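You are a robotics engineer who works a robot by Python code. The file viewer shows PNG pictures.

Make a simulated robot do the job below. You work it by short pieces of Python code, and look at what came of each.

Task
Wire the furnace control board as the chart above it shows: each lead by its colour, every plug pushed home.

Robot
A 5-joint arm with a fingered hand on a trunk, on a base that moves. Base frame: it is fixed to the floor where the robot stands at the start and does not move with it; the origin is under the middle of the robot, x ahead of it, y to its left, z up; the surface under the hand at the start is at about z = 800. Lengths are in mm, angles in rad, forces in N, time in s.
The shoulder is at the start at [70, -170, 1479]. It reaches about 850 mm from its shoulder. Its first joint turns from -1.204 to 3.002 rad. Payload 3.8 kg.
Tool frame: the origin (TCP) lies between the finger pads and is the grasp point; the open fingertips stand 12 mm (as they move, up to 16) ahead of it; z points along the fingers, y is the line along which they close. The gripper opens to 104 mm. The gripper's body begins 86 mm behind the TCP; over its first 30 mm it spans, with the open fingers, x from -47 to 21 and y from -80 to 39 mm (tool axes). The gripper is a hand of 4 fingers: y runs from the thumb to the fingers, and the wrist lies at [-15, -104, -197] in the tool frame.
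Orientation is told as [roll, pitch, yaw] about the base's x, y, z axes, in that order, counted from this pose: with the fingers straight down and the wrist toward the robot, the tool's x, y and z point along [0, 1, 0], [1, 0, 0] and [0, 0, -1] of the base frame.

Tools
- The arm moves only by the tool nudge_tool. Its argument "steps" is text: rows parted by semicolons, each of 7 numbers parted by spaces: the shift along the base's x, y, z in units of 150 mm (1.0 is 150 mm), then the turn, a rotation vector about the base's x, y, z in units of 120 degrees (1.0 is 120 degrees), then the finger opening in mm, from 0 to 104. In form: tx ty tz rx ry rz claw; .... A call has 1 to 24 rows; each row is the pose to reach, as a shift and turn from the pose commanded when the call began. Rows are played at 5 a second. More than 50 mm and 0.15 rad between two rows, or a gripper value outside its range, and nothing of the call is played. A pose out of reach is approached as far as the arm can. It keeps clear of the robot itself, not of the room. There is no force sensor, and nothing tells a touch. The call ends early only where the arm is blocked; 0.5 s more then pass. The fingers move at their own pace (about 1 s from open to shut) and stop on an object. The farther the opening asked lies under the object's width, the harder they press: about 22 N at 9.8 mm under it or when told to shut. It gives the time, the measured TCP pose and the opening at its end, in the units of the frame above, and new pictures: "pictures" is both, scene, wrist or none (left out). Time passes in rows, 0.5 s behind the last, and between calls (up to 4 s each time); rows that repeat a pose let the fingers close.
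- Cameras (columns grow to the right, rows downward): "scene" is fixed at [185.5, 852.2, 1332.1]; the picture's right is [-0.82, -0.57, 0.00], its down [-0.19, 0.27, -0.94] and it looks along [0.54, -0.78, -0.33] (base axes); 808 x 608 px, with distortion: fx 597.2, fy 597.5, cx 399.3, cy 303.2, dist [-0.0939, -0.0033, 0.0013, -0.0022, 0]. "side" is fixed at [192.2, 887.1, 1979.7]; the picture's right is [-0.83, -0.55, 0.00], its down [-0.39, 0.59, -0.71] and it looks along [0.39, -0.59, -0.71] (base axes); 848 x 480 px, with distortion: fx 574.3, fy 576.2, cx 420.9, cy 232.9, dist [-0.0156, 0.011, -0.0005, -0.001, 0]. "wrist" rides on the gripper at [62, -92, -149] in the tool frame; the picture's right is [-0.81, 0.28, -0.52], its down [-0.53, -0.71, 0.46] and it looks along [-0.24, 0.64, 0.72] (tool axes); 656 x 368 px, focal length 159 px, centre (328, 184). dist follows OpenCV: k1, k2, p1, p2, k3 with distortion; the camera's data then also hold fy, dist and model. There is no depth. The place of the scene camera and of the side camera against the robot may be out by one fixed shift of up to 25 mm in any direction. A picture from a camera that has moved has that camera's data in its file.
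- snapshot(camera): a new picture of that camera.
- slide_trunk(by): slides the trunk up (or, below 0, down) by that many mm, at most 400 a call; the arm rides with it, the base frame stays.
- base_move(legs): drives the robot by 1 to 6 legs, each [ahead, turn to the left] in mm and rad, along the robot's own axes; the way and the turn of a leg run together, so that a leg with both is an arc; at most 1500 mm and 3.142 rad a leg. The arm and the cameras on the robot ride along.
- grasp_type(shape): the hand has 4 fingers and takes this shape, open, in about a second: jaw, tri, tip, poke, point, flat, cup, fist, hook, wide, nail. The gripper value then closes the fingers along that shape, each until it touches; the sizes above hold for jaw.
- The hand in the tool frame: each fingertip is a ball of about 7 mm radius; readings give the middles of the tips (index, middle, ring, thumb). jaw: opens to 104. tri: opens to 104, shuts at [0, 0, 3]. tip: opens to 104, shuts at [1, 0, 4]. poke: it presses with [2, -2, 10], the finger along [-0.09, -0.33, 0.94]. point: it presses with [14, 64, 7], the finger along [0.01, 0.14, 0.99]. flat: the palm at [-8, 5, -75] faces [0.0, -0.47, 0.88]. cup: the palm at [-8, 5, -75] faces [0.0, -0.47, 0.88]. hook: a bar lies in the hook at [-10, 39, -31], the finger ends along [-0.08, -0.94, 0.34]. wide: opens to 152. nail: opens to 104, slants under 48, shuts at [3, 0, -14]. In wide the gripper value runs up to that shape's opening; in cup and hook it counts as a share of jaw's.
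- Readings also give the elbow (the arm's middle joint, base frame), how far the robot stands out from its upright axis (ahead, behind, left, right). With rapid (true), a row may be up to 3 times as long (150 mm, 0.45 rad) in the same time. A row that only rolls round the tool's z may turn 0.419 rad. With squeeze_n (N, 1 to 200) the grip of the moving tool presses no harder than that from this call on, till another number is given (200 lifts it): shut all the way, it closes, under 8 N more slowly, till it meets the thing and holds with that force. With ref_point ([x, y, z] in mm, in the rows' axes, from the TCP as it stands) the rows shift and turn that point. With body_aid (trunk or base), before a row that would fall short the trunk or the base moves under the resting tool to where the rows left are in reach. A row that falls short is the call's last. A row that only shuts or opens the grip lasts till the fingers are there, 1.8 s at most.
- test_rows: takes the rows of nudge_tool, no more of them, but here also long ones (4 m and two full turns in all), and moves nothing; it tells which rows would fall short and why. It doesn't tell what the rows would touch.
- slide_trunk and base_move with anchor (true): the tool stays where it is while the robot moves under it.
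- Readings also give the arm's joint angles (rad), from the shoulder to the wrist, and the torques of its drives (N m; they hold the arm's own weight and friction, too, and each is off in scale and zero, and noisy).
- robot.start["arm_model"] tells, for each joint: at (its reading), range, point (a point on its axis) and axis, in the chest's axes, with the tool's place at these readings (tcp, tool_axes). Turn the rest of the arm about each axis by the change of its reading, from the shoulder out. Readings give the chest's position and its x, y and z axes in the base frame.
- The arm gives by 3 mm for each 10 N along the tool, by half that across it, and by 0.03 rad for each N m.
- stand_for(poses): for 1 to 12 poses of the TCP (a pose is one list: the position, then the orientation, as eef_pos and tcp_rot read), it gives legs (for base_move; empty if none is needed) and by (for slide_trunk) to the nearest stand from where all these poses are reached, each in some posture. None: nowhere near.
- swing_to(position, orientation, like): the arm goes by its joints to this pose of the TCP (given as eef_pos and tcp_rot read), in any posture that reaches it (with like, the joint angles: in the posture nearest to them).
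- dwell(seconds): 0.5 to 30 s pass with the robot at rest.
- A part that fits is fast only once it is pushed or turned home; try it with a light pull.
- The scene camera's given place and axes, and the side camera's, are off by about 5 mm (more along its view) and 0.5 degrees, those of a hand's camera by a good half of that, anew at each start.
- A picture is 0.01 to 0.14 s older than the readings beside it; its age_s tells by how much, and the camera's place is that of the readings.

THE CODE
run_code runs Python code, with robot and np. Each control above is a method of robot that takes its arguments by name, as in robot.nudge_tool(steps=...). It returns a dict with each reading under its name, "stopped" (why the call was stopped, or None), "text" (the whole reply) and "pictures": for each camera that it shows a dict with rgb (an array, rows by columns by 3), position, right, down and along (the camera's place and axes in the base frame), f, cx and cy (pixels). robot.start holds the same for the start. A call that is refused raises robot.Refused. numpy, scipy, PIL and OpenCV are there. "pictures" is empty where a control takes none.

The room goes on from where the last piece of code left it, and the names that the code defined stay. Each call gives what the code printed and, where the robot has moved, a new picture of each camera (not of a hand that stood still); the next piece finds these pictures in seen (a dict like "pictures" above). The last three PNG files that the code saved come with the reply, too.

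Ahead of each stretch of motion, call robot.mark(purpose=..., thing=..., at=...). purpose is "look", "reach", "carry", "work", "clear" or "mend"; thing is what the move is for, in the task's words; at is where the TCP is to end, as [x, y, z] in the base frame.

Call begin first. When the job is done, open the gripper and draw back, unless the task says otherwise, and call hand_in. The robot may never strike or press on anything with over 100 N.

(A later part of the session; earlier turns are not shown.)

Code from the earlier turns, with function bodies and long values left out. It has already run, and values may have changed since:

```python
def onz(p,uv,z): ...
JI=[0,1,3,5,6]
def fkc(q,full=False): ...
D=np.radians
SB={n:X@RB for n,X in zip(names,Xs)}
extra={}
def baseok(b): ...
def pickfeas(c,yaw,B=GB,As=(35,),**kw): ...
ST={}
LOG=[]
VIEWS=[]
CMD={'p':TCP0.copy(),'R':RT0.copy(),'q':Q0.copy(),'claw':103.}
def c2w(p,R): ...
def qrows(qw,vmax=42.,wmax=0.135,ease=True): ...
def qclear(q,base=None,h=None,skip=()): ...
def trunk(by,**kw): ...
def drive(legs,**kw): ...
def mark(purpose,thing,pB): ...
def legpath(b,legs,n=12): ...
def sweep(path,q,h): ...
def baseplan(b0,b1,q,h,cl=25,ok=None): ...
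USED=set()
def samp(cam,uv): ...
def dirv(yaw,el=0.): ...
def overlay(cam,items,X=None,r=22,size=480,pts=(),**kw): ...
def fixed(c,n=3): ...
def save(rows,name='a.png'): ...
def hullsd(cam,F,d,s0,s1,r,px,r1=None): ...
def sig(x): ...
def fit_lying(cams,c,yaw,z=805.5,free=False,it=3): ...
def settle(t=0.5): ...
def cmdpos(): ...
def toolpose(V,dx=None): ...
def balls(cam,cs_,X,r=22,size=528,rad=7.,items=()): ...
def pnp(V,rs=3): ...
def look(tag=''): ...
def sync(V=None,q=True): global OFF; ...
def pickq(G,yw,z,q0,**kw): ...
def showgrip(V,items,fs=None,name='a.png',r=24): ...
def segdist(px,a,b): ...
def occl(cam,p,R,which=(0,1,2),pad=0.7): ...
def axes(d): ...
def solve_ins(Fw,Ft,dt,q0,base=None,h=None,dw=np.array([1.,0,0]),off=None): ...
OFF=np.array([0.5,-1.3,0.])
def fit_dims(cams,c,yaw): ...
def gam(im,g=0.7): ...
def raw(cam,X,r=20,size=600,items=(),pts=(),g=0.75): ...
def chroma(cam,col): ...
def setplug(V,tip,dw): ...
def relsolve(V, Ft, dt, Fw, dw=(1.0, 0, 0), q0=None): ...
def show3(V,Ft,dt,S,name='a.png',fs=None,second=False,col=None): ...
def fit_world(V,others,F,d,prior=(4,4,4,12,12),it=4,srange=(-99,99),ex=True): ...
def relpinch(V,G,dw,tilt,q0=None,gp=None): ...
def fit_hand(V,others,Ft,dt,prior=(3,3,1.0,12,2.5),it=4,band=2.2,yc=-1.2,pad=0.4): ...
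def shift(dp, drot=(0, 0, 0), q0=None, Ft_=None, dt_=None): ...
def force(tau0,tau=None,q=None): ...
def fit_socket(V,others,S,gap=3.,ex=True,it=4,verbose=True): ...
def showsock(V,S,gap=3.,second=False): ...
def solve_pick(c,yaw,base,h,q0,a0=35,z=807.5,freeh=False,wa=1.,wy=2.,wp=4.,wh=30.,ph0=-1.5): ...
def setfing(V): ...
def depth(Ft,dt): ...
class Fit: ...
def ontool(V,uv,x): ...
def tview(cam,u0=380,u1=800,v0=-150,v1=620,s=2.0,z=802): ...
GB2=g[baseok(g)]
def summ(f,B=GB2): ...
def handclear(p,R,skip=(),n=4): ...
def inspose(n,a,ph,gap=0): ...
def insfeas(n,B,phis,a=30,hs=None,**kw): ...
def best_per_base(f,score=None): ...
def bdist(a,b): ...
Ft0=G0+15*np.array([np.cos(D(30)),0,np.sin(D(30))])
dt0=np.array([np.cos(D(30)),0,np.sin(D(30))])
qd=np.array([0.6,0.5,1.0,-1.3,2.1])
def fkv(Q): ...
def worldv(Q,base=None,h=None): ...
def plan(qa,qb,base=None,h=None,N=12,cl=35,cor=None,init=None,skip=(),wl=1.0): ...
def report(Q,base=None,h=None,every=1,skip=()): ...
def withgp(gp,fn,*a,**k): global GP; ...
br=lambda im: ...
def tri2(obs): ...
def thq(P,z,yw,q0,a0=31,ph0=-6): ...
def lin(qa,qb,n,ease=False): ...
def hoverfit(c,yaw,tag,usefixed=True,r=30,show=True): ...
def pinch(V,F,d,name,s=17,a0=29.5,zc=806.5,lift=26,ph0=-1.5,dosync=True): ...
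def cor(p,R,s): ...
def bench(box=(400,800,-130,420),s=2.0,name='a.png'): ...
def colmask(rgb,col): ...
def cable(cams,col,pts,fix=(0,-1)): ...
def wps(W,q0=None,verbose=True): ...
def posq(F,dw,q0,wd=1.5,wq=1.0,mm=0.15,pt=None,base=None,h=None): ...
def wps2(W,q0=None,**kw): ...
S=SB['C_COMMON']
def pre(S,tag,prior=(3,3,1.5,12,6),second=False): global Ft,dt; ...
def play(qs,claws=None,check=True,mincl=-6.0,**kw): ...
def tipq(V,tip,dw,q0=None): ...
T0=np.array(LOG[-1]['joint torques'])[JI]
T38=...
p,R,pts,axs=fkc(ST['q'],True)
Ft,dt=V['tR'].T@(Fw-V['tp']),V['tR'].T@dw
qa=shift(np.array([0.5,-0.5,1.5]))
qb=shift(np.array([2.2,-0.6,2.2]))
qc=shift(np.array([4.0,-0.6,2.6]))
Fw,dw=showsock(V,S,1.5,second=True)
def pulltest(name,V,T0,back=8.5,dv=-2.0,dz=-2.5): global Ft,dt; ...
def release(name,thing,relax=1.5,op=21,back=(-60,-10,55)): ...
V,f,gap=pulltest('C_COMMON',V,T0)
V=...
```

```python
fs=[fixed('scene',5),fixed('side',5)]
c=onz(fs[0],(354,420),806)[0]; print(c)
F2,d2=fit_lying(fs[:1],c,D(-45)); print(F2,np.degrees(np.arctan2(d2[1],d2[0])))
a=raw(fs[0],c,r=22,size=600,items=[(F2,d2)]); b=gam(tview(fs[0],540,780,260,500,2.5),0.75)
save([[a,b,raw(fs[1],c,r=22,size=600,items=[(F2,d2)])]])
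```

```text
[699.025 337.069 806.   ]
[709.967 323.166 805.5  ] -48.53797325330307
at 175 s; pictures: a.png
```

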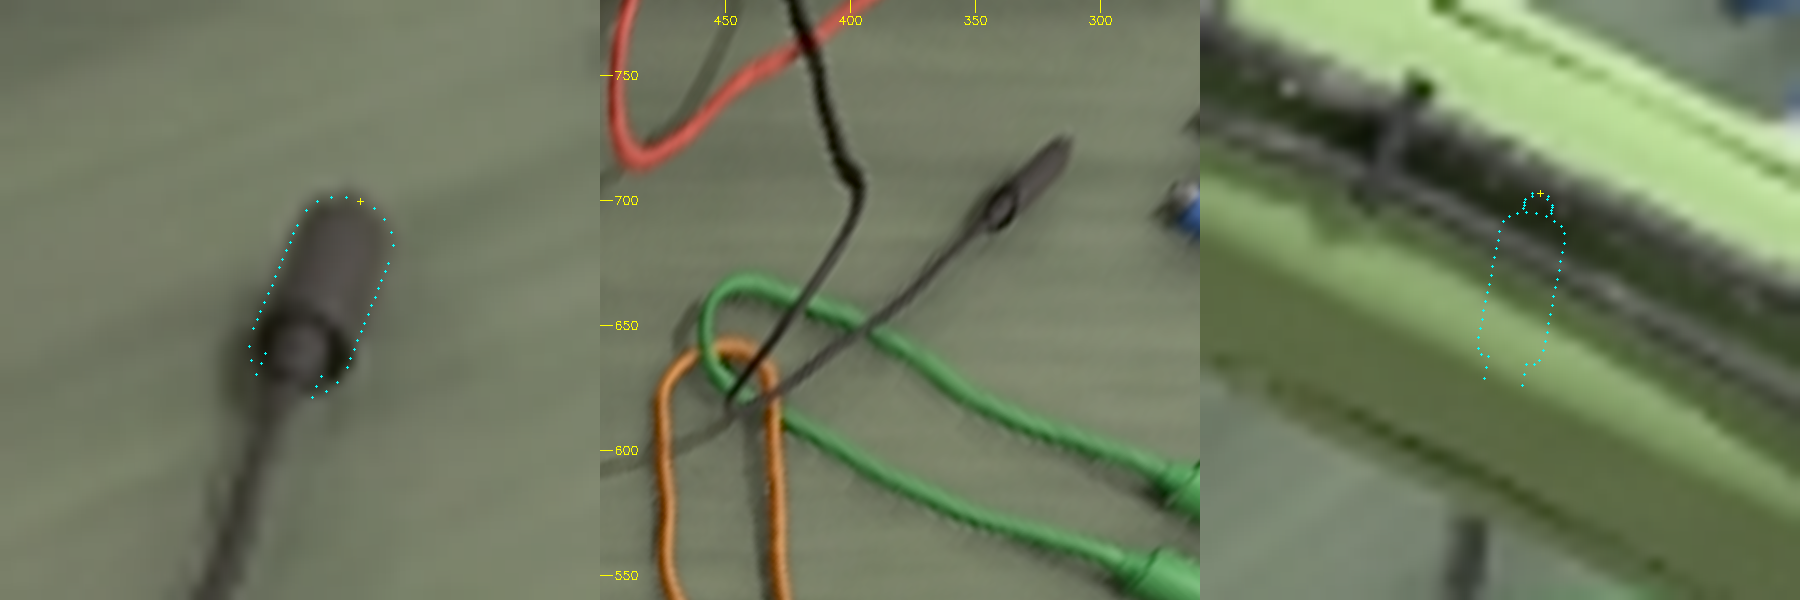

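```python
G=F2-17*d2; y2=np.arctan2(d2[1],d2[0])
k=(GB2[:,1]>100)&(GB2[:,2]>D(-61))&(GB2[:,2]<D(91)); GB3=GB2[k]
fb=pickfeas(G,y2,GB3,As=(30,),cl=-4); print(len(fb)); summ(fb,GB3)
for ps in (32,40,50,60,20):
  for q0_ in ([0.0,0.8,1.5,-1.6,2.3],[-0.5,1.6,1.5,-1.0,2.8],[-0.8,2.2,1.5,-0.5,-2.8]):
    b=np.array([3.5,597,D(ps)]); q,h,e,er=solve_pick(G,y2,b,1150,np.array(q0_),a0=30,z=806.5,freeh=True,wh=1e3)
    if er<0.5 and abs(e[1])<15: print(ps,q.round(2),round(h),e,er,qclear(q,b,h))
```

```text
149
down psi 15.0 n 6 u 100.0 100.0 v 900.0 900.0 h 1020.0 1140.0 best [100. 900.] 1140.0 [ 0.48  0.92  0.9  -1.65  2.38]
down psi 30.0 n 48 u 0.0 100.0 v 675.0 900.0 h 1035.0 1260.0 best [ 50. 875.] 1155.0 [ 0.55  0.99  0.56 -1.48  2.42]
down psi 45.0 n 63 u -50.0 50.0 v 500.0 850.0 h 1020.0 1335.0 best [  0. 775.] 1170.0 [ 0.54  1.    0.48 -1.52  2.53]
down psi 60.0 n 30 u -75.0 200.0 v 200.0 650.0 h 1020.0 1440.0 best [-50. 550.] 1185.0 [ 0.62  0.93  0.43 -1.69  2.75]
down psi 75.0 n 2 u 125.0 150.0 v 150.0 175.0 h 1305.0 1350.0 best [150. 175.] 1350.0 [ 0.58  0.42  0.46 -1.84 -2.85]
32 [ 0.75  0.69  0.83 -1.99  2.41] 1155 [10.8  3.3  6.8] 0.05 ((-10.4, 30, 'upper'), 223)
32 [ 0.75  0.69  0.83 -1.99  2.41] 1155 [10.8  3.3  6.8] 0.05 ((-10.4, 30, 'upper'), 223)
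40 [ 0.54  0.8   0.91 -1.99  2.61] 1166 [23.1  1.4  0.1] 0.01 ((-0.2, 30, 'upper'), 232)
40 [ 0.54  0.8   0.91 -1.99  2.61] 1166 [23.1  1.4  0.1] 0.01 ((-0.2, 30, 'upper'), 232)
50 [ 0.48  0.81  0.42 -1.56  2.83] 1271 [30.  -0.  -1.5] 0.0 ((1.1, 15, 'table'), 232)
50 [ 0.48  0.81  0.42 -1.56  2.83] 1271 [30.  -0.  -1.5] 0.0 ((1.1, 15, 'table'), 232)
50 [-0.03  1.    1.32 -1.99 -2.98] 1125 [63.   3.9  3.8] 0.04 ((-10.7, 18, 'table'), 263)
60 [ 0.46  0.88  0.05 -1.28  2.95] 1288 [37.1  0.4 -1.9] 0.0 ((-3.2, 15, 'table'), 242)
60 [ 0.46  0.88  0.05 -1.28  2.95] 1288 [37.1  0.4 -1.9] 0.0 ((-3.2, 15, 'table'), 242)
60 [ 0.11  0.85  0.57 -1.54 -2.98] 1271 [54.4  0.4 -0.2] 0.01 ((-9.0, 14, 'table'), 241)
20 [ 1.03  0.5   0.61 -1.94  2.36] 1132 [ 0.7 -3.  17.4] 0.13 ((-9.1, 30, 'upper'), 219)
20 [ 1.03  0.5   0.61 -1.94  2.36] 1131 [ 0.7 -3.1 17.4] 0.13 ((-9.2, 30, 'upper'), 219)
at 175 s; pictures: none, as the robot has not moved
```

```python
for ps in (44,46,48):
    b=np.array([3.5,597,D(ps)]); q,h,e,er=solve_pick(G,y2,b,1250,np.array([0.48,0.81,0.6,-1.7,2.8]),a0=30,z=806.5,freeh=True,wh=1e3); print(ps,q.round(2),round(h),e,er,qclear(q,b,h))
    q_,ph,er=solve_ins(SB['T_COMMON'],Ft0,dt0,qd,np.array([3.5,597,D(ps-14)]),h); print('   T',ps-14,ph,er,q_.round(2))
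fs=[fixed('scene',3),fixed('side',3)]
CR=cable(fs,'red',[(767,552.5,1013),(713,555,990),(660,545,940),(630,510,865),(690,440,855),(767,404,863)]); print(CR[::6].round().tolist())
V0=VIEWS[-1]
print(tri2([(fs[0],(327,436)),(V0['cam'],(418,258))]),tri2([(fs[0],(326,467)),(V0['cam'],(440,289))]))
```

```text
44 [ 0.43  0.82  0.86 -1.9   2.76] 1196 [30.   0.  -1.5] 0.0 ((1.1, 15, 'table'), 234)
   T 30 24.3 0.0 [ 0.91  0.55  1.29 -1.89  1.98]
46 [ 0.44  0.8   0.7  -1.76  2.8 ] 1233 [30.   0.  -1.5] 0.0 ((1.1, 15, 'table'), 231)
   T 32 21.4 0.0 [ 0.81  0.58  1.31 -1.84  2.02]
48 [ 0.46  0.8   0.55 -1.65  2.82] 1257 [30.  -0.  -1.5] 0.0 ((1.1, 15, 'table'), 231)
   T 34 18.9 0.0 [ 0.74  0.62  1.31 -1.8   2.05]
[[767.0, 552.0, 1013.0], [787.0, 544.0, 1004.0], [744.0, 547.0, 979.0], [678.0, 554.0, 945.0], [630.0, 555.0, 908.0], [627.0, 545.0, 876.0], [645.0, 523.0, 856.0], [661.0, 491.0, 853.0], [682.0, 456.0, 861.0], [718.0, 424.0, 867.0]]
(array([608.252, 451.158, 863.514]), [0.5, 0.5]) (array([569.844, 477.702, 843.742]), [0.8, 0.9])
at 175 s; pictures: none, as the robot has not moved
```

```python
def goto(qg,b1=None,h1=None,claw=23,legs=None,cl=40,dry=False,init=None,cor=None,N=10,vmax=42,every=100,**kw):
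    b0=ST['base'].copy(); h0=ST['h']; h1=h0 if h1 is None else h1; up=h1>h0+3
    ha=h1 if up else h0
    Q=plan(CMD['q'],qg,base=b0,h=ha,N=N,cl=cl,init=init,cor=cor); rows=qrows(Q,vmax=vmax); report(rows,b0,ha,every=every)
    if b1 is not None and legs is None:
        r=baseplan(b0,np.array(b1),qg,ha); assert r is not None,'no base plan'; legs=r[0]
    if legs:
        path=legpath(b0,legs); c,tp_=sweep(path,qg,ha); print('legs',np.round(legs,2).tolist(),'clear %.0f'%c.min(),'tcp range',tp_.min(0).round(),tp_.max(0).round(),'end',(path[-1]*[1,1,57.3]).round(1)); assert c.min()>10 and baseok(path).all()
    if dry: return rows
    if up: trunk(h1-h0)
    play(rows,claw,**kw)
    if legs: drive(legs)
    if h1<ST['h']-8 and not up: trunk(h1-ST['h'])
b1=np.array([3.5,597,D(47)]); q,h1,e,er=solve_pick(G,y2,b1,1250,np.array([0.48,0.81,0.6,-1.7,2.8]),a0=30,z=806.5,freeh=True,wh=1e3); print(h1)
qh,_,e,er=solve_pick(G-8*d2,y2,b1,h1,q,a0=30,z=850); print(qh,e,er,qclear(qh,b1,h1))
goto(qh,h1=h1,legs=[[0,b1[2]-ST['base'][2]]],dry=True,every=3);
```

```text
1246.4735644413686
[ 0.317  0.838  0.916 -1.902  2.91 ] [37.3 -1.  -2.3] 0.01 ((17.1, 30, 'upper'), 236)
0 [ 0.37  0.62  1.41 -1.6   2.18] tcp [732. 435. 920.] yaw -0 el -1 elbow [ 363.  389. 1063.] cl 57 self 203
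3 [ 0.35  0.69  1.27 -1.72  2.41] tcp [705. 343. 902.] yaw -21 el -3 elbow [ 367.  368. 1077.] cl 47 self 214
6 [ 0.34  0.76  1.11 -1.82  2.64] tcp [665. 255. 895.] yaw -42 el -1 elbow [ 369.  348. 1090.] cl 55 self 225
9 [ 0.32  0.83  0.94 -1.89  2.88] tcp [613. 173. 900.] yaw -62 el 6 elbow [ 369.  330. 1103.] cl 80 self 235
rows 11 min clear 46.9 self 203 marg 0.09
legs [[0.0, 0.27]] clear 17 tcp range [604. 162. 901.] [697. 335. 901.] end [  3.5 597.   47. ]
at 175 s; pictures: none, as the robot has not moved
```

```python
mark('reach','black lead, second plug',G)
goto(qh,h1=h1,legs=[[0,b1[2]-ST['base'][2]]],claw=24,squeeze_n=9)
V,F2,d2=hoverfit(F2-13.75*d2,y2,'hover black2')
```

```text
0 [ 0.37  0.62  1.41 -1.6   2.18] tcp [732. 435. 920.] yaw -0 el -1 elbow [ 363.  389. 1063.] cl 57 self 203
rows 11 min clear 46.9 self 203 marg 0.09
legs [[0.0, 0.27]] clear 17 tcp range [604. 162. 901.] [697. 335. 901.] end [  3.5 597.   47. ]
t 177.5 stop None | tcp [603.  160.2 898.8] meas-cmd [-0.7 -1.5 -2.4] [ 0.    -0.002  0.001] open 23.8 | base [  3.6 596.9  31.7] h 1311.4 | q [ 0.312  0.836  0.918 -1.901  2.915] dq [-0.005 -0.002  0.002  0.001  0.005]
t 179.1 stop None | tcp [697.6 337.9 899.9] meas-cmd [-0.8 -0.8 -1.3] [-0.001 -0.001 -0.002] open 23.8 | base [  3.7 597.4  47.3] h 1311.4 | q [ 0.312  0.838  0.918 -1.901  2.913] dq [-0.005 -0.     0.002  0.001  0.003]
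t 180.5 stop None | tcp [697.6 337.3 836.1] meas-cmd [-1.1 -1.3 -1.6] [-0.    -0.002  0.   ] open 23.8 | base [  4.  597.3  47.2] h 1247.7 | q [ 0.314  0.838  0.918 -1.901  2.913] dq [-0.003 -0.     0.002  0.001  0.003]
view 5 holes rms 0.07 dx [-0.118 -1.254 -0.391 -0.    -0.     0.001] tcp [698.2 337.2 835.9] vs reading [ 0.6 -0.  -0.2]
plug front [711.6 322.3 805.5] yaw -47.6 moved [ 1.5 -1.1  0.3]
at 180 s; pictures: scene, wrist, side, a.png
```

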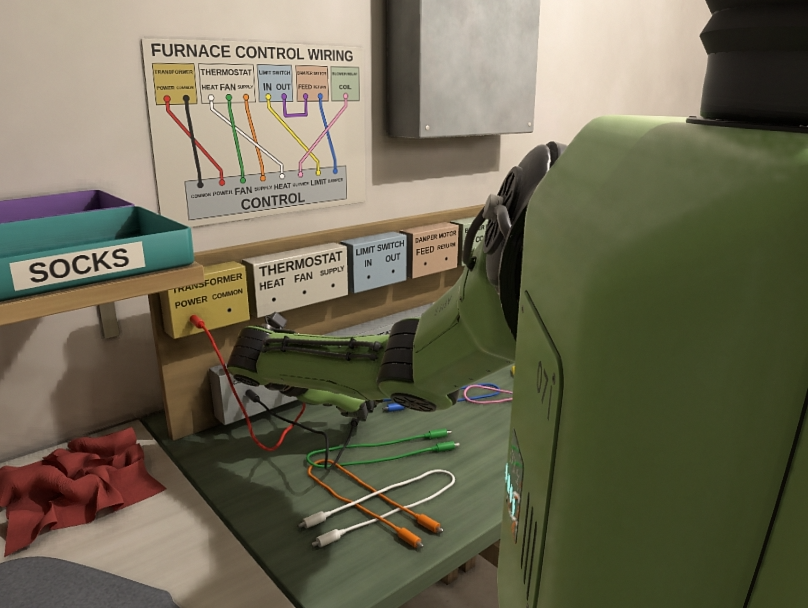

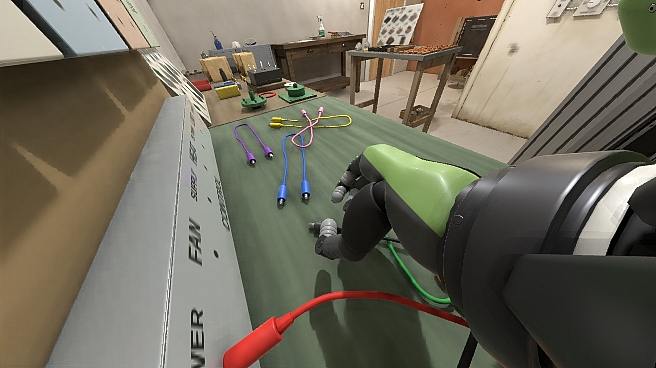

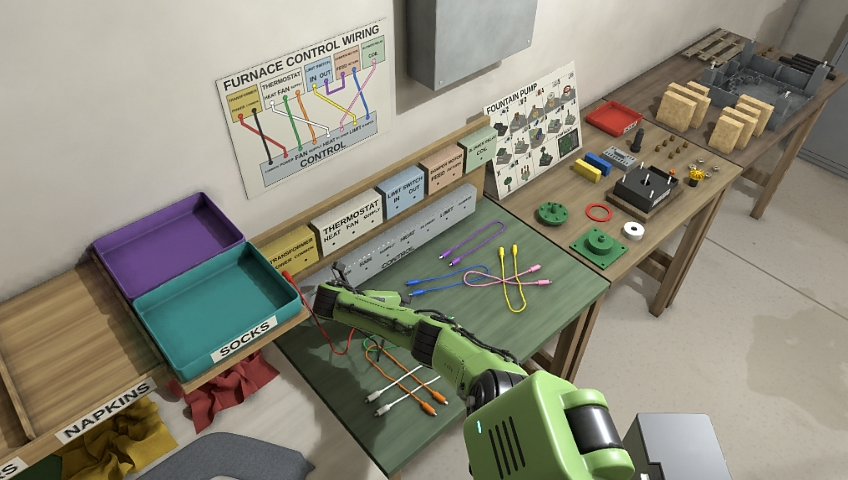

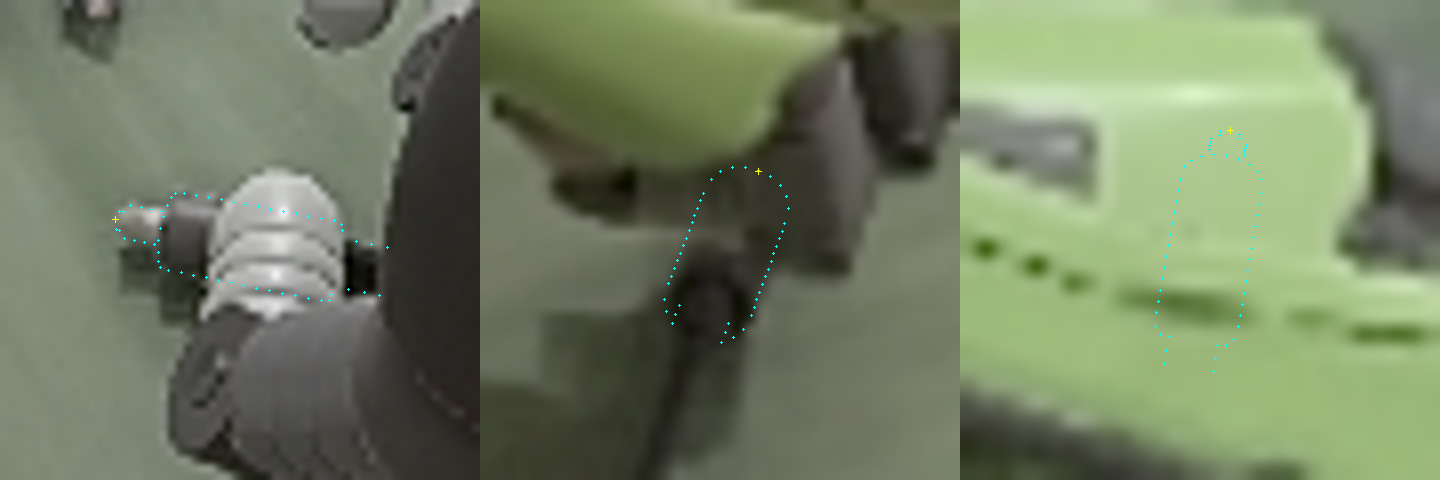

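```python
def pinch(V,F,d,name,s=17,a0=30,zc=806.5,lift=26,ph0=-1.5,op=23,mincl=-6,ytol=5):
    sync(V); yw=np.arctan2(d[1],d[0]); G=F-s*d
    qb,e,er=pickq(G,yw,zc,CMD['q'],a0=a0,ph0=ph0); qm,*_=pickq(G,yw+D(e[1]),zc+15,qb,a0=e[0],ph0=ph0); print('pick',qb.round(2),e,er,qclear(qb)); assert er<0.3 and abs(e[1])<ytol and 26.5<e[0]<33.5 and abs(e[2]-ph0)<2.5
    mark('reach',name,G); r1=list(qrows([CMD['q'],qm],vmax=16,wmax=0.08,ease=False))
    play(r1+lin(qm,qb,2)+[qb],op if abs(CMD['claw']-op)>=3 else None,mincl=mincl); zt=(ST['p']+ST['tips'][[0,3]]@ST['R'].T)[:,2]+(V['tp']-V['p'])[2]; print('tips z',zt.round(1))
    assert zt.max()<811.5 and zt.mean()<810.3
    play([qb]*3,0,squeeze_n=5,mincl=mincl); print('tips',ST['tips'][[0,3]].tolist())
    ql,e2,er=pickq(G,yw+D(e[1]),zc+lift,qb,a0=e[0],ph0=e[2],wa=2,wy=1,wp=1)
    mark('carry',name,G+[0,0,lift]); play(lin(qb,ql,int(np.ceil(lift/8))),squeeze_n=5,mincl=mincl)
    return G
def lifted(tag,cams=(0,)):
    global Ft,dt
    V=look(tag); setfing(V); fs=[fixed('scene'),fixed('side')]
    Ft,dt=fit_hand(V,[fs[i] for i in cams],Ft0,dt0,prior=(3,1.5,1.0,5,6)); print(depth(Ft,dt))
    br=lambda im:np.clip((im/255.)**0.7*255,0,255).astype(np.uint8); T=V['tp']+V['tips'][[0,3]]@V['tR'].T; it=[(V['tp']+V['tR']@Ft,V['tR']@dt)]
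    save([[br(balls(c,T,T.mean(0),r=r_,size=480,items=it)) for c,r_ in zip([V['cam']]+fs,(24,16,12))]]); return V
F2=np.array([711.6,322.8,805.5]); d2=dirv(D(-48),0)
pinch(V,F2,d2,'black lead, second plug')
V=lifted('lifted black2')
```

```text
pick [ 0.44  0.81  0.63 -1.7   2.81] [30.2 -0.1 -1.5] 0.0 ((2.4, 15, 'table'), 231)
t 181.9 stop None | tcp [703.3 330.3 794. ] meas-cmd [ 0.7 -0.8  1.1] [ 0.002  0.001 -0.001] open 24.1 | base [  2.8 596.8  47.2] h 1246.7 | q [ 0.445  0.806  0.623 -1.702  2.808] dq [ 0.004  0.001 -0.002 -0.001 -0.002]
tips z [807.  808.7]
t 183.0 stop None | tcp [703.7 331.3 794.6] meas-cmd [0.9 0.1 2. ] [ 0.002  0.001 -0.001] open 8.8 | base [  3.2 596.9  47.2] h 1246.6 | q [ 0.445  0.806  0.623 -1.702  2.808] dq [ 0.004  0.001 -0.002 -0.001 -0.002]
tips [[3.9, 10.3, -13.9], [3.4, -14.2, -15.2]]
t 184.5 stop None | tcp [704.4 330.3 819.2] meas-cmd [ 0.9 -0.7 -1.5] [ 0.001 -0.     0.002] open 7.3 | base [  3.8 596.6  47.2] h 1247.9 | q [ 0.435  0.831  0.702 -1.803  2.784] dq [ 0.001 -0.001 -0.     0.002 -0.001]
view 3 holes rms 0.02 dx [-0.328 -1.227 -0.172  0.     0.    -0.   ] tcp [703.5 330.3 818.9] vs reading [-0.9  0.  -0.3]
in hand: moved [0.1 2.1 1.9 3.4 2.4] sd [0.2 0.6 0.4 2.  1.3] | s=-15 pt [ 0.   0.9 -8.6] tilt 33.4 skew 2.4
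pinch at s=-15.8, plug axis 6.3 mm beyond the tips
at 185 s; pictures: scene, wrist, side, a.png
```

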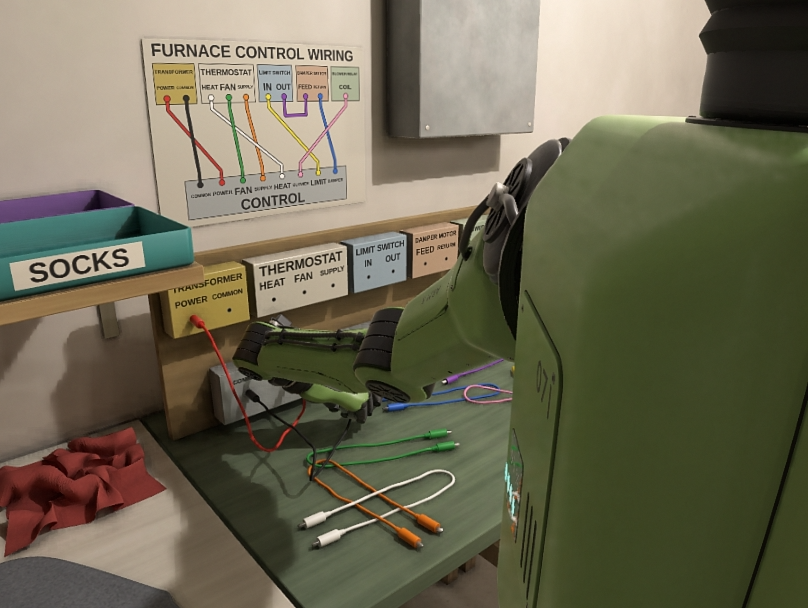

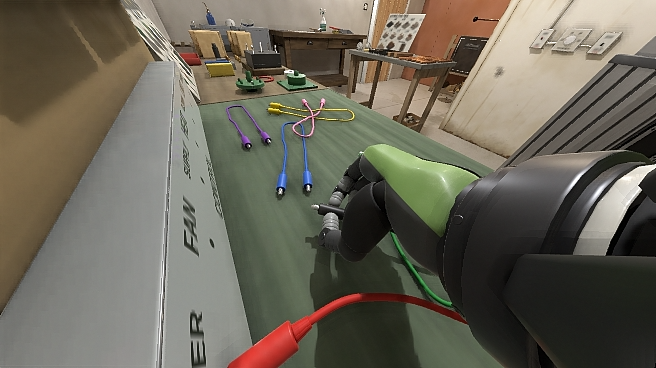

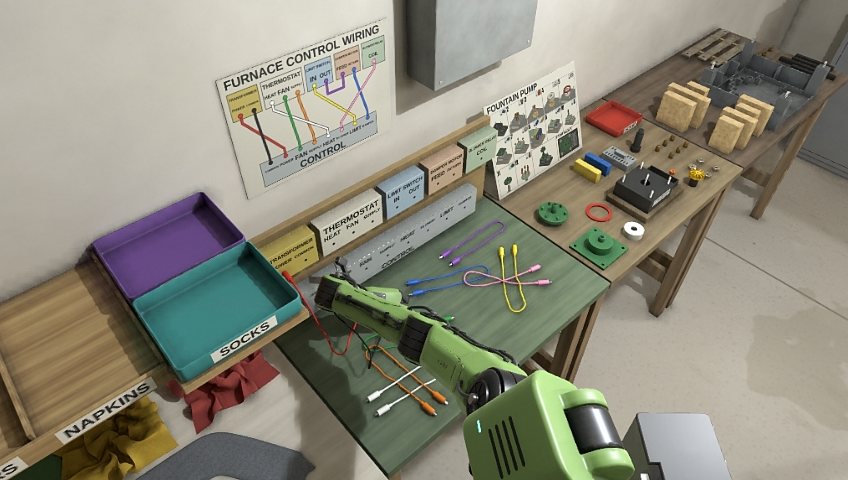

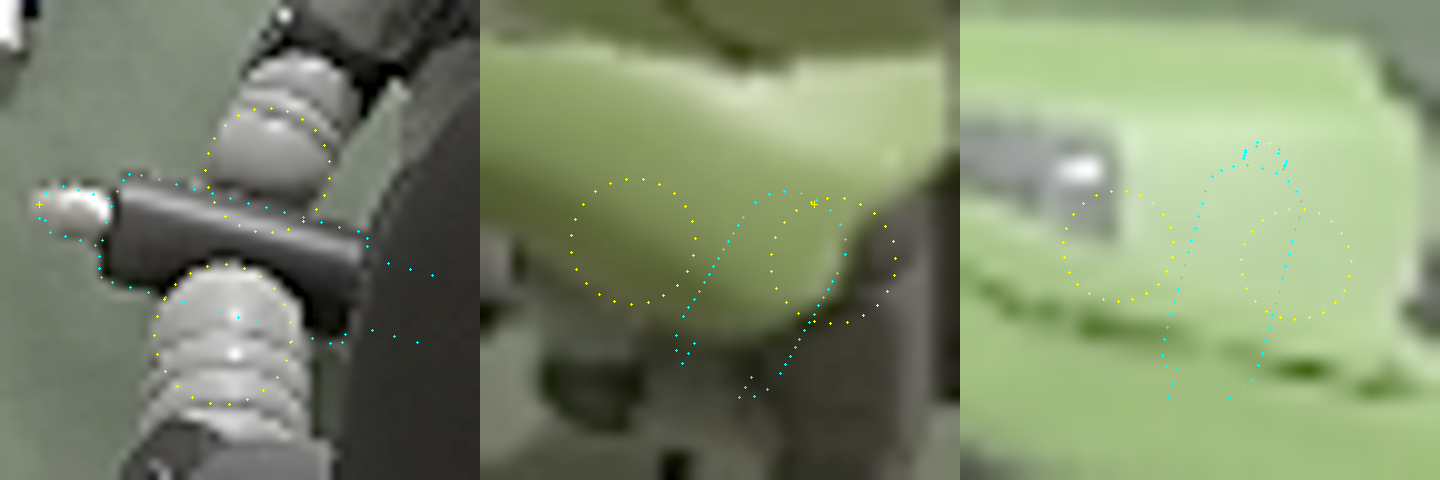

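```python
Ft,dt=fit_hand(V,[],Ft0,dt0,prior=(3,1.5,0.7,4,6)); print(depth(Ft,dt)); sync(V)
S=SB['T_COMMON']; b2=np.array([3.5,597,D(33)])
qi,ph,er=solve_ins(S-[21,0,0],Ft,dt,qd,b2,ST['h']); print(qi,ph,er,qclear(qi,b2,ST['h']))
qm=posq(np.array([700,425,965.]),dirv(D(5),0),0.5*(CMD['q']+qi),wd=2); print(qm.round(2),qclear(qm))
mark('carry','black lead, second plug: to TRANSFORMER COMMON',S-[35,0,10])
goto(qm,legs=[[0,b2[2]-ST['base'][2]]],claw=0,squeeze_n=12,vmax=32,cl=30,every=3)
sync()
def toins(S,via=(-55,-4,12),gap=21,cl=30,vmax=34,init=None,el=0,cor=None):
    qi,ph,er=solve_ins(S-[gap,0,0],Ft,dt,qd,dw=dirv(0,D(el))); qv,*_=solve_ins(S+via,Ft,dt,qi,dw=dirv(0,D(el))); print('ins',qi.round(2),'phi',ph,er,qclear(qi)); assert er<0.1
    Q=plan(CMD['q'],qv,N=8,cl=cl,init=init,cor=cor); rows=qrows(np.vstack([Q,qi]),vmax=vmax); report(rows,every=100); play(rows,0,squeeze_n=12)
toins(S)
V=pre(S,'pre T_COMMON',prior=(2,1.5,1.0,6,4))
```

```text
in hand: moved [-0.6 -0.7  0.   2.   1.9] sd [0.3 1.1 0.7 2.1 1.3] | s=-15 pt [  0.8  -1.  -11.4] tilt 32.0 skew 1.9
pinch at s=-14.8, plug axis 3.5 mm beyond the tips
[ 0.675  0.613  1.466 -1.849  2.064] 18.1 0.0 ((10.4, 29, 'shelf'), 209)
[-0.38  1.23  1.92 -1.86  2.55] ((44.1, 30, 'shelf'), 276)
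0 [ 0.35  0.82  0.79 -1.81  2.79] tcp [695. 332. 810.] yaw -46 el 1 elbow [ 431.  444. 1040.] cl 10 self 233
3 [ 0.08  0.9   1.22 -1.85  2.74] tcp [706. 341. 850.] yaw -28 el 7 elbow [ 402.  387. 1039.] cl 40 self 248
6 [-0.15  1.03  1.59 -1.86  2.65] tcp [708. 373. 904.] yaw -7 el 9 elbow [ 392.  338. 1071.] cl 55 self 267
9 [-0.35  1.2   1.88 -1.86  2.56] tcp [696. 412. 951.] yaw 13 el 6 elbow [ 398.  307. 1122.] cl 50 self 278
rows 11 min clear 9.8 self 233 marg 0.15
legs [[0.0, -0.25]] clear 44 tcp range [628. 255. 957.] [693. 419. 957.] end [  3.8 596.6  33. ]
t 187.5 stop None | tcp [690.9 421.2 958.6] meas-cmd [-2.   1.8  2. ] [-0.001 -0.003  0.002] open 7.5 | base [  3.8 596.5  47.2] h 1247.9 | q [-0.384  1.23   1.932 -1.869  2.555] dq [-0.004  0.003  0.011 -0.008  0.003]
t 188.9 stop None | tcp [626.8 255.9 957.3] meas-cmd [-1.1  0.8  0.7] [-0.002 -0.001  0.002] open 6.7 | base [  4.1 596.9  32.9] h 1247.9 | q [-0.382  1.23   1.932 -1.868  2.555] dq [-0.002  0.003  0.011 -0.007  0.003]
ins [ 0.68  0.61  1.47 -1.85  2.06] phi 18.3 0.0 ((9.5, 29, 'shelf'), 209)
0 [-0.29  1.18  1.92 -1.87  2.52] tcp [637. 271. 961.] yaw 1 el 6 elbow [ 318.  224. 1117.] cl 146 self 272
rows 11 min clear 6.1 self 208 marg 0.03
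t 193.0 stop None | tcp [ 772.1  498.7 1004.8] meas-cmd [-0.5  0.1 -0.2] [-0.002  0.001  0.006] open 6.8 | base [  3.6 596.4  33. ] h 1247.9 | q [ 0.675  0.609  1.477 -1.857  2.061] dq [-0.004 -0.     0.009 -0.004 -0.004]
view 3 holes rms 0.09 dx [-0.195 -0.78   0.073 -0.     0.    -0.   ] tcp [ 770.5  498.3 1004.4] vs reading [-1.6 -0.4 -0.4]
in hand: moved [ 1.   0.8 -0.2 -8.2 -2.5] sd [0.2 0.4 0.3 1.6 1.1] | s=-15 pt [  1.3  -1.1 -10.1] tilt 23.9 skew -0.6
pinch at s=-14.3, plug axis 4.1 mm beyond the tips
pin tip - hole [-12.51   1.84   3.74] dir [0.989 0.001 0.147] tips [[4.4, 9.1, -12.8], [2.7, -12.7, -14.3]] torque [10.63  9.8   3.69  0.56  0.03]
at 193 s; pictures: scene, wrist, side, a.png
```

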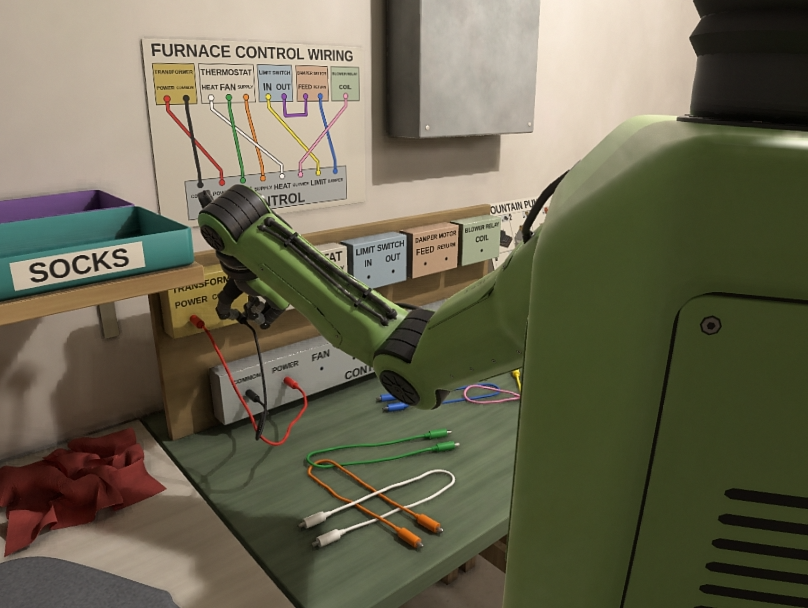

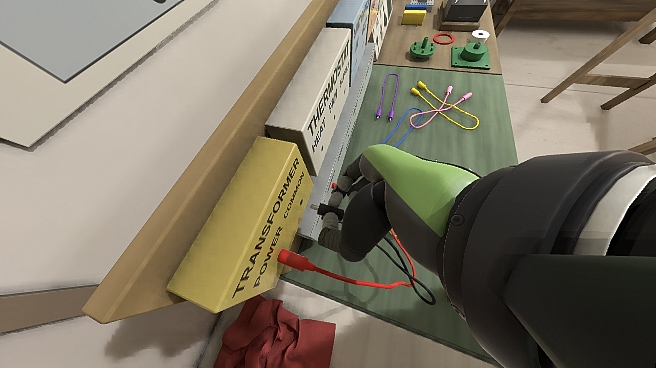

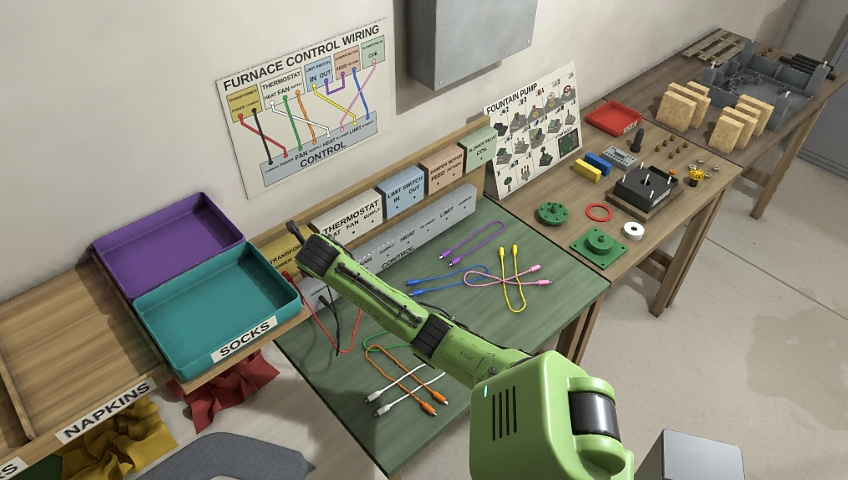

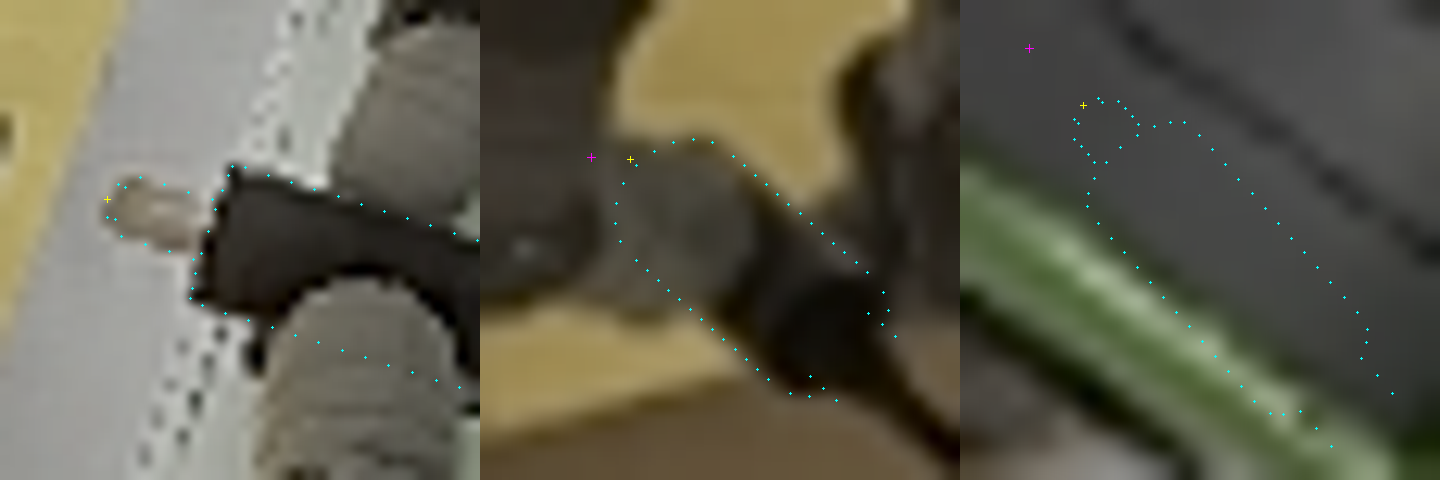

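```python
def near(name,V,el,thing,yaw=0,mincl=-8,out=3.0):
    global T0
    S=SB[name]; dw=dirv(D(yaw),D(el)); qb=tipq(V,S+[-out,0,0],dw); print(qb.round(2),qclear(qb))
    mark('work',thing,S-[13,0,9]); play(lin(CMD['q'],qb,3),mincl=mincl)
    V=pre(S,'near '+name,prior=(1,1.0,0.8,3,2)); T0=np.array(LOG[-1]['joint torques'])[JI]; print('holes',list(V['obs'])); return V
V=near('T_COMMON',V,4.5,'black lead, second plug into TRANSFORMER COMMON')
```

```text
[ 0.75  0.6   1.35 -1.86  2.01] ((12.8, 29, 'shelf'), 211)
t 194.6 stop None | tcp [ 780.8  496.3 1001.5] meas-cmd [-0.6 -0.8 -1.1] [-0.001  0.001 -0.   ] open 6.8 | base [  3.8 596.5  33. ] h 1247.9 | q [ 0.752  0.599  1.354 -1.862  2.012] dq [-0.     0.     0.001 -0.003  0.   ]
view 1 holes rms 0.02 dx [ 0.33  -0.738  0.548 -0.001 -0.     0.   ] tcp [ 780.2  496.5 1001.7] vs reading [-0.6  0.3  0.2]
in hand: moved [-0.1 -0.2 -0.1  0.3  2.1] sd [0.2 0.4 0.3 1.8 1.2] | s=-15 pt [  1.2  -1.2 -10.3] tilt 24.2 skew 1.6
pinch at s=-15.4, plug axis 4.8 mm beyond the tips
pin tip - hole [-2.05 -1.   -0.7 ] dir [ 0.997 -0.037  0.06 ] tips [[3.0, 10.6, -13.2], [2.7, -13.1, -16.6]] torque [11.63  9.26  3.67  0.4   0.02]
holes ['TH_HEAT']
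at 195 s; pictures: scene, wrist, side, a.png
```

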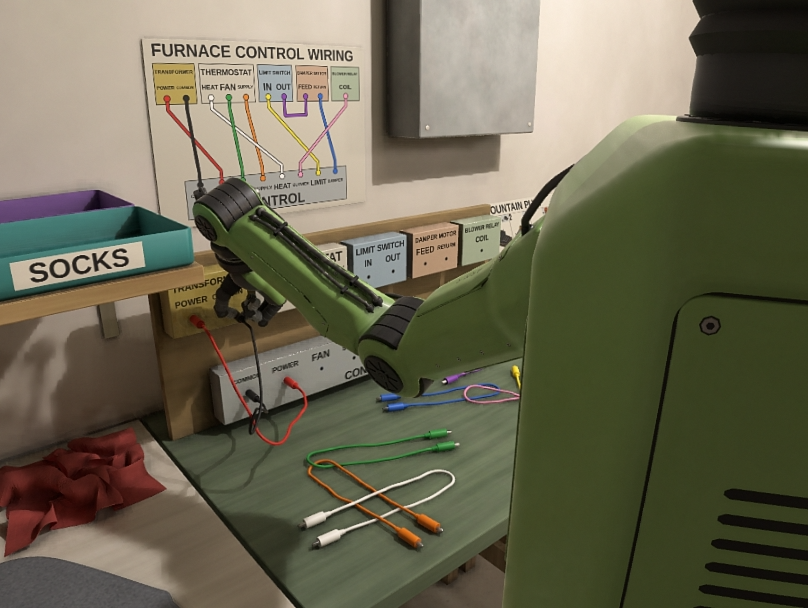

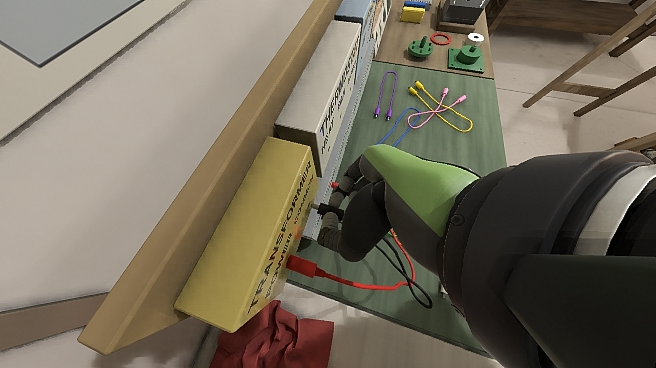

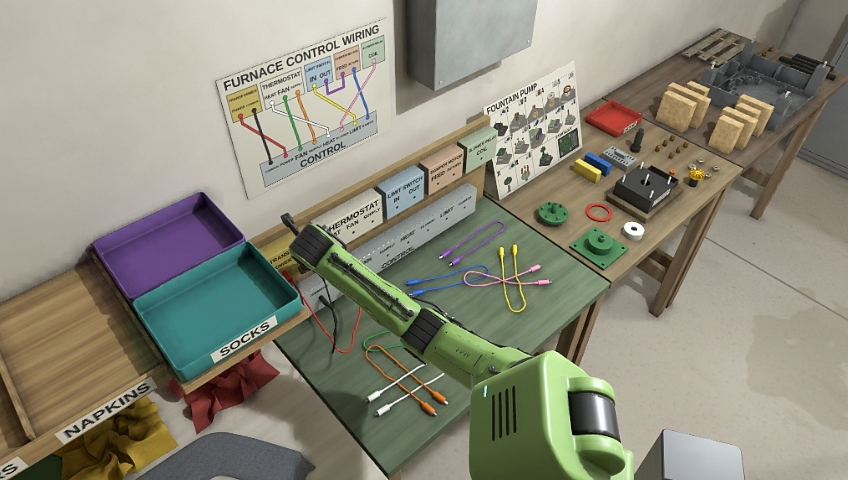

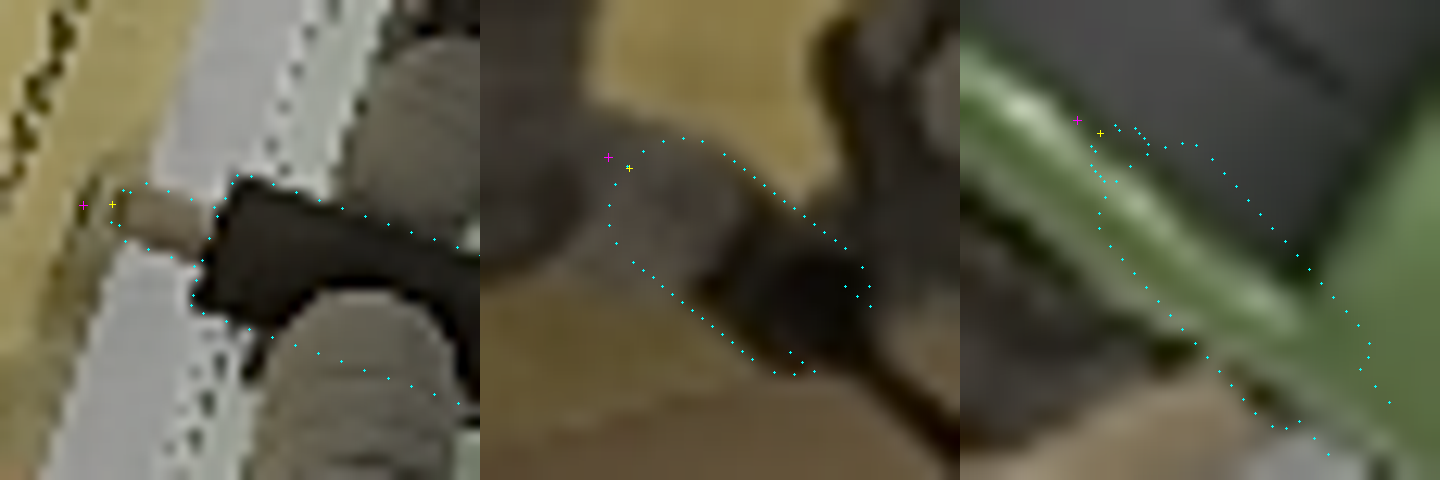

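```python
def feed(name,V,depth_=4.0,corr=None,dz=0.6,mincl=-14):
    S=SB[name]; tip=V['tp']+V['tR']@(Ft+10*dt); e=S-tip if corr is None else np.array(corr,float); dwz=(V['tR']@dt)[2]; lift=max(0,dwz-0.04)*14
    qs=[shift(np.array([min(0.4*e[0],1.0),e[1],e[2]])),shift(np.array([e[0]+1.5,e[1],e[2]])),shift(np.array([e[0]+depth_+1.2,e[1],e[2]+dz+lift]))]
    play(qs,mincl=mincl); return sock(name,'feed',10-depth_)
def sock(name,tag,gap):
    global Ft,dt
    f=force(T0); V=look(tag+' '+name); Fw,dw=showsock(V,SB[name],gap); print('force',f,ST['tips'][[0,3]].tolist())
    V['gap']=SB[name][0]-Fw[0]; V['dw']=dw; V['f']=f; V['Fw']=Fw; return V
def push(name,V,Fmax=14,dz=None,dv=None,mincl=-17):
    global Ft,dt
    Ft,dt=V['tR'].T@(V['Fw']-V['tp']),V['tR'].T@V['dw']; du=V['gap']+max(Fmax-V['f'][0],1.5)*0.55
    dz=np.clip(V['dw'][2],-0.02,0.12)*20+0.2*du if dz is None else dz; dv=np.clip(V['dw'][1],-0.08,0.08)*10+0.05*du if dv is None else dv; print('push',np.round([du,dv,dz],1))
    qs=[shift(np.array([du*a,dv*b,dz*b])) for a,b in((0.2,0.55),(0.5,0.8),(0.8,0.95),(1,1))]
    play(qs,mincl=mincl,squeeze_n=200); V=sock(name,'push',1.0); V['dv'],V['dz']=dv,dz; return V
V=feed('T_COMMON',V)
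if V['gap']<7.5 and V['f'][0]<11: V=push('T_COMMON',V)
```

```text
t 195.7 stop None | tcp [ 787.7  497.8 1001.8] meas-cmd [-1.   0.6 -2. ] [-0.002 -0.002 -0.   ] open 6.8 | base [  3.8 595.7  33. ] h 1247.1 | q [ 0.771  0.595  1.321 -1.841  2.007] dq [-0.007 -0.     0.009 -0.003  0.002]
view 0 holes rms 0.00 dx [0. 0. 0. 0. 0. 0.] tcp [ 785.8  497.5 1003.1] vs reading [-2.  -0.3  1.3]
gap 7.6 yaw -0.3 pitch 2.2 [ 0.8 -0. ] sd [0.2 0.6 1.3]
camera to face 33 in tool [  0.2  -1.3 -10.8] [0.9  0.   0.44]
force [3.8 1.4 0.7] [[3.0, 10.6, -13.2], [1.7, -13.5, -16.4]]
at 196 s; pictures: scene, wrist, side, a.png
```

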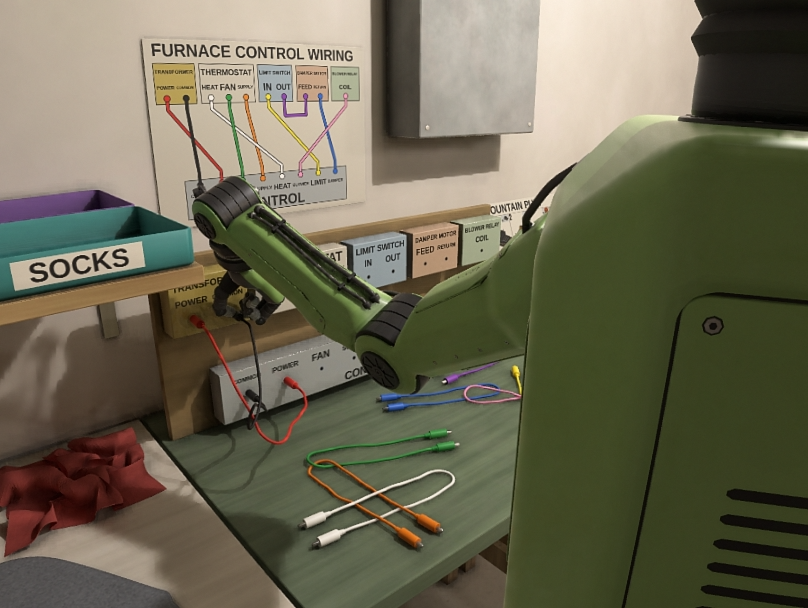

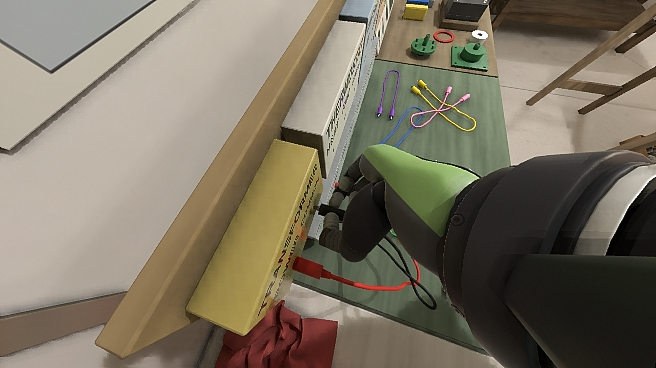

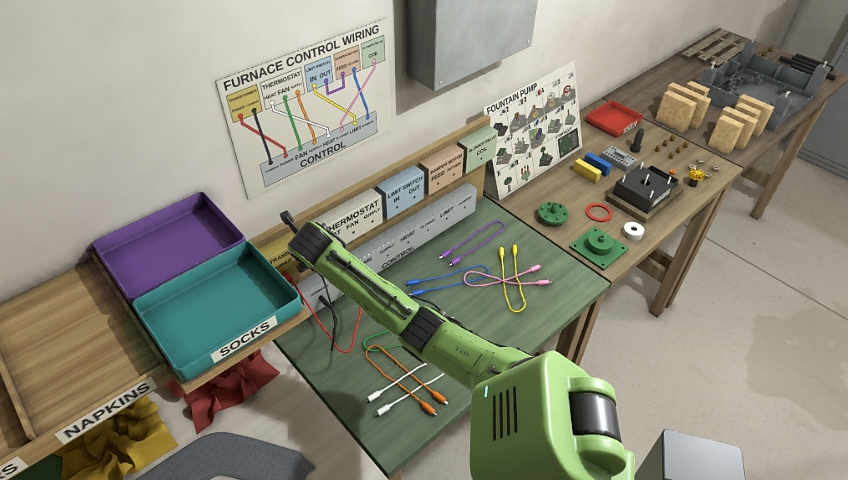

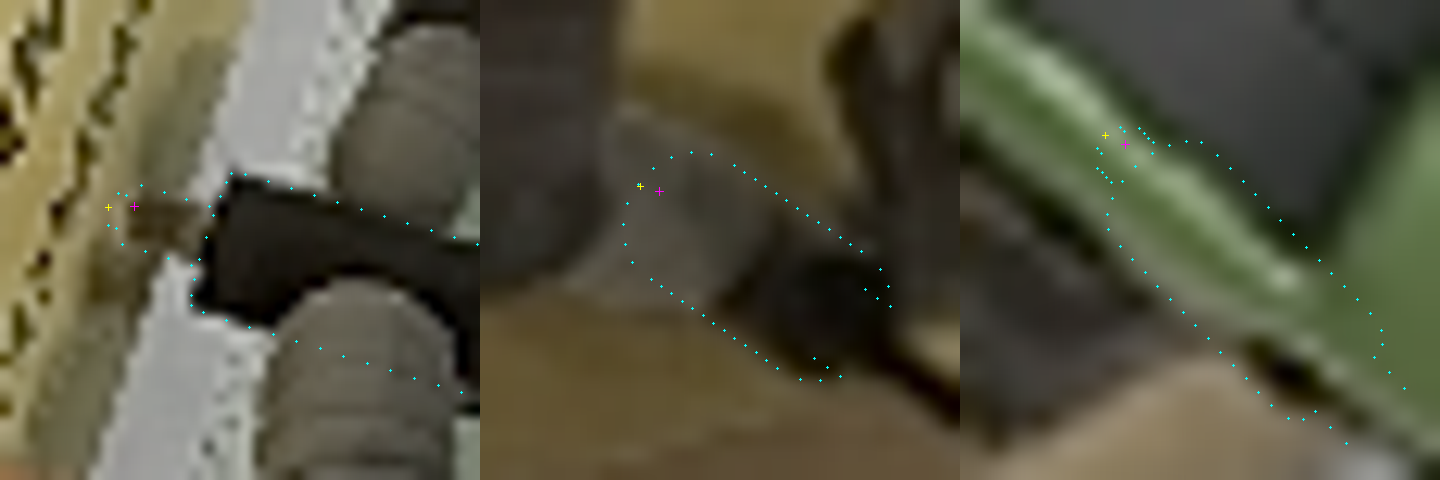

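```python
V=push('T_COMMON',V,Fmax=13)
```

```text
push [12.7  0.6  3.3]
t 196.9 stop None | tcp [ 795.5  497.2 1005. ] meas-cmd [-3.2 -1.9 -4.3] [-0.004  0.007 -0.002] open 5.9 | base [  0.7 596.8  33. ] h 1247.8 | q [ 0.815  0.592  1.248 -1.81   1.995] dq [-0.009  0.001  0.01  -0.011  0.003]
view 0 holes rms 0.00 dx [0. 0. 0. 0. 0. 0.] tcp [ 795.3  497.8 1004.4] vs reading [-0.2  0.6 -0.6]
gap 0.0 yaw 2.4 pitch -1.5 [ 1.  -0.1] sd [0.3 0.8 1.8]
camera to face 23 in tool [ -1.5  -0.6 -11.8] [ 0.86 -0.02  0.51]
force [17.2  4.4  1.6] [[3.0, 10.6, -13.2], [-0.2, -11.6, -15.7]]
at 197 s; pictures: scene, wrist, side, a.png
```

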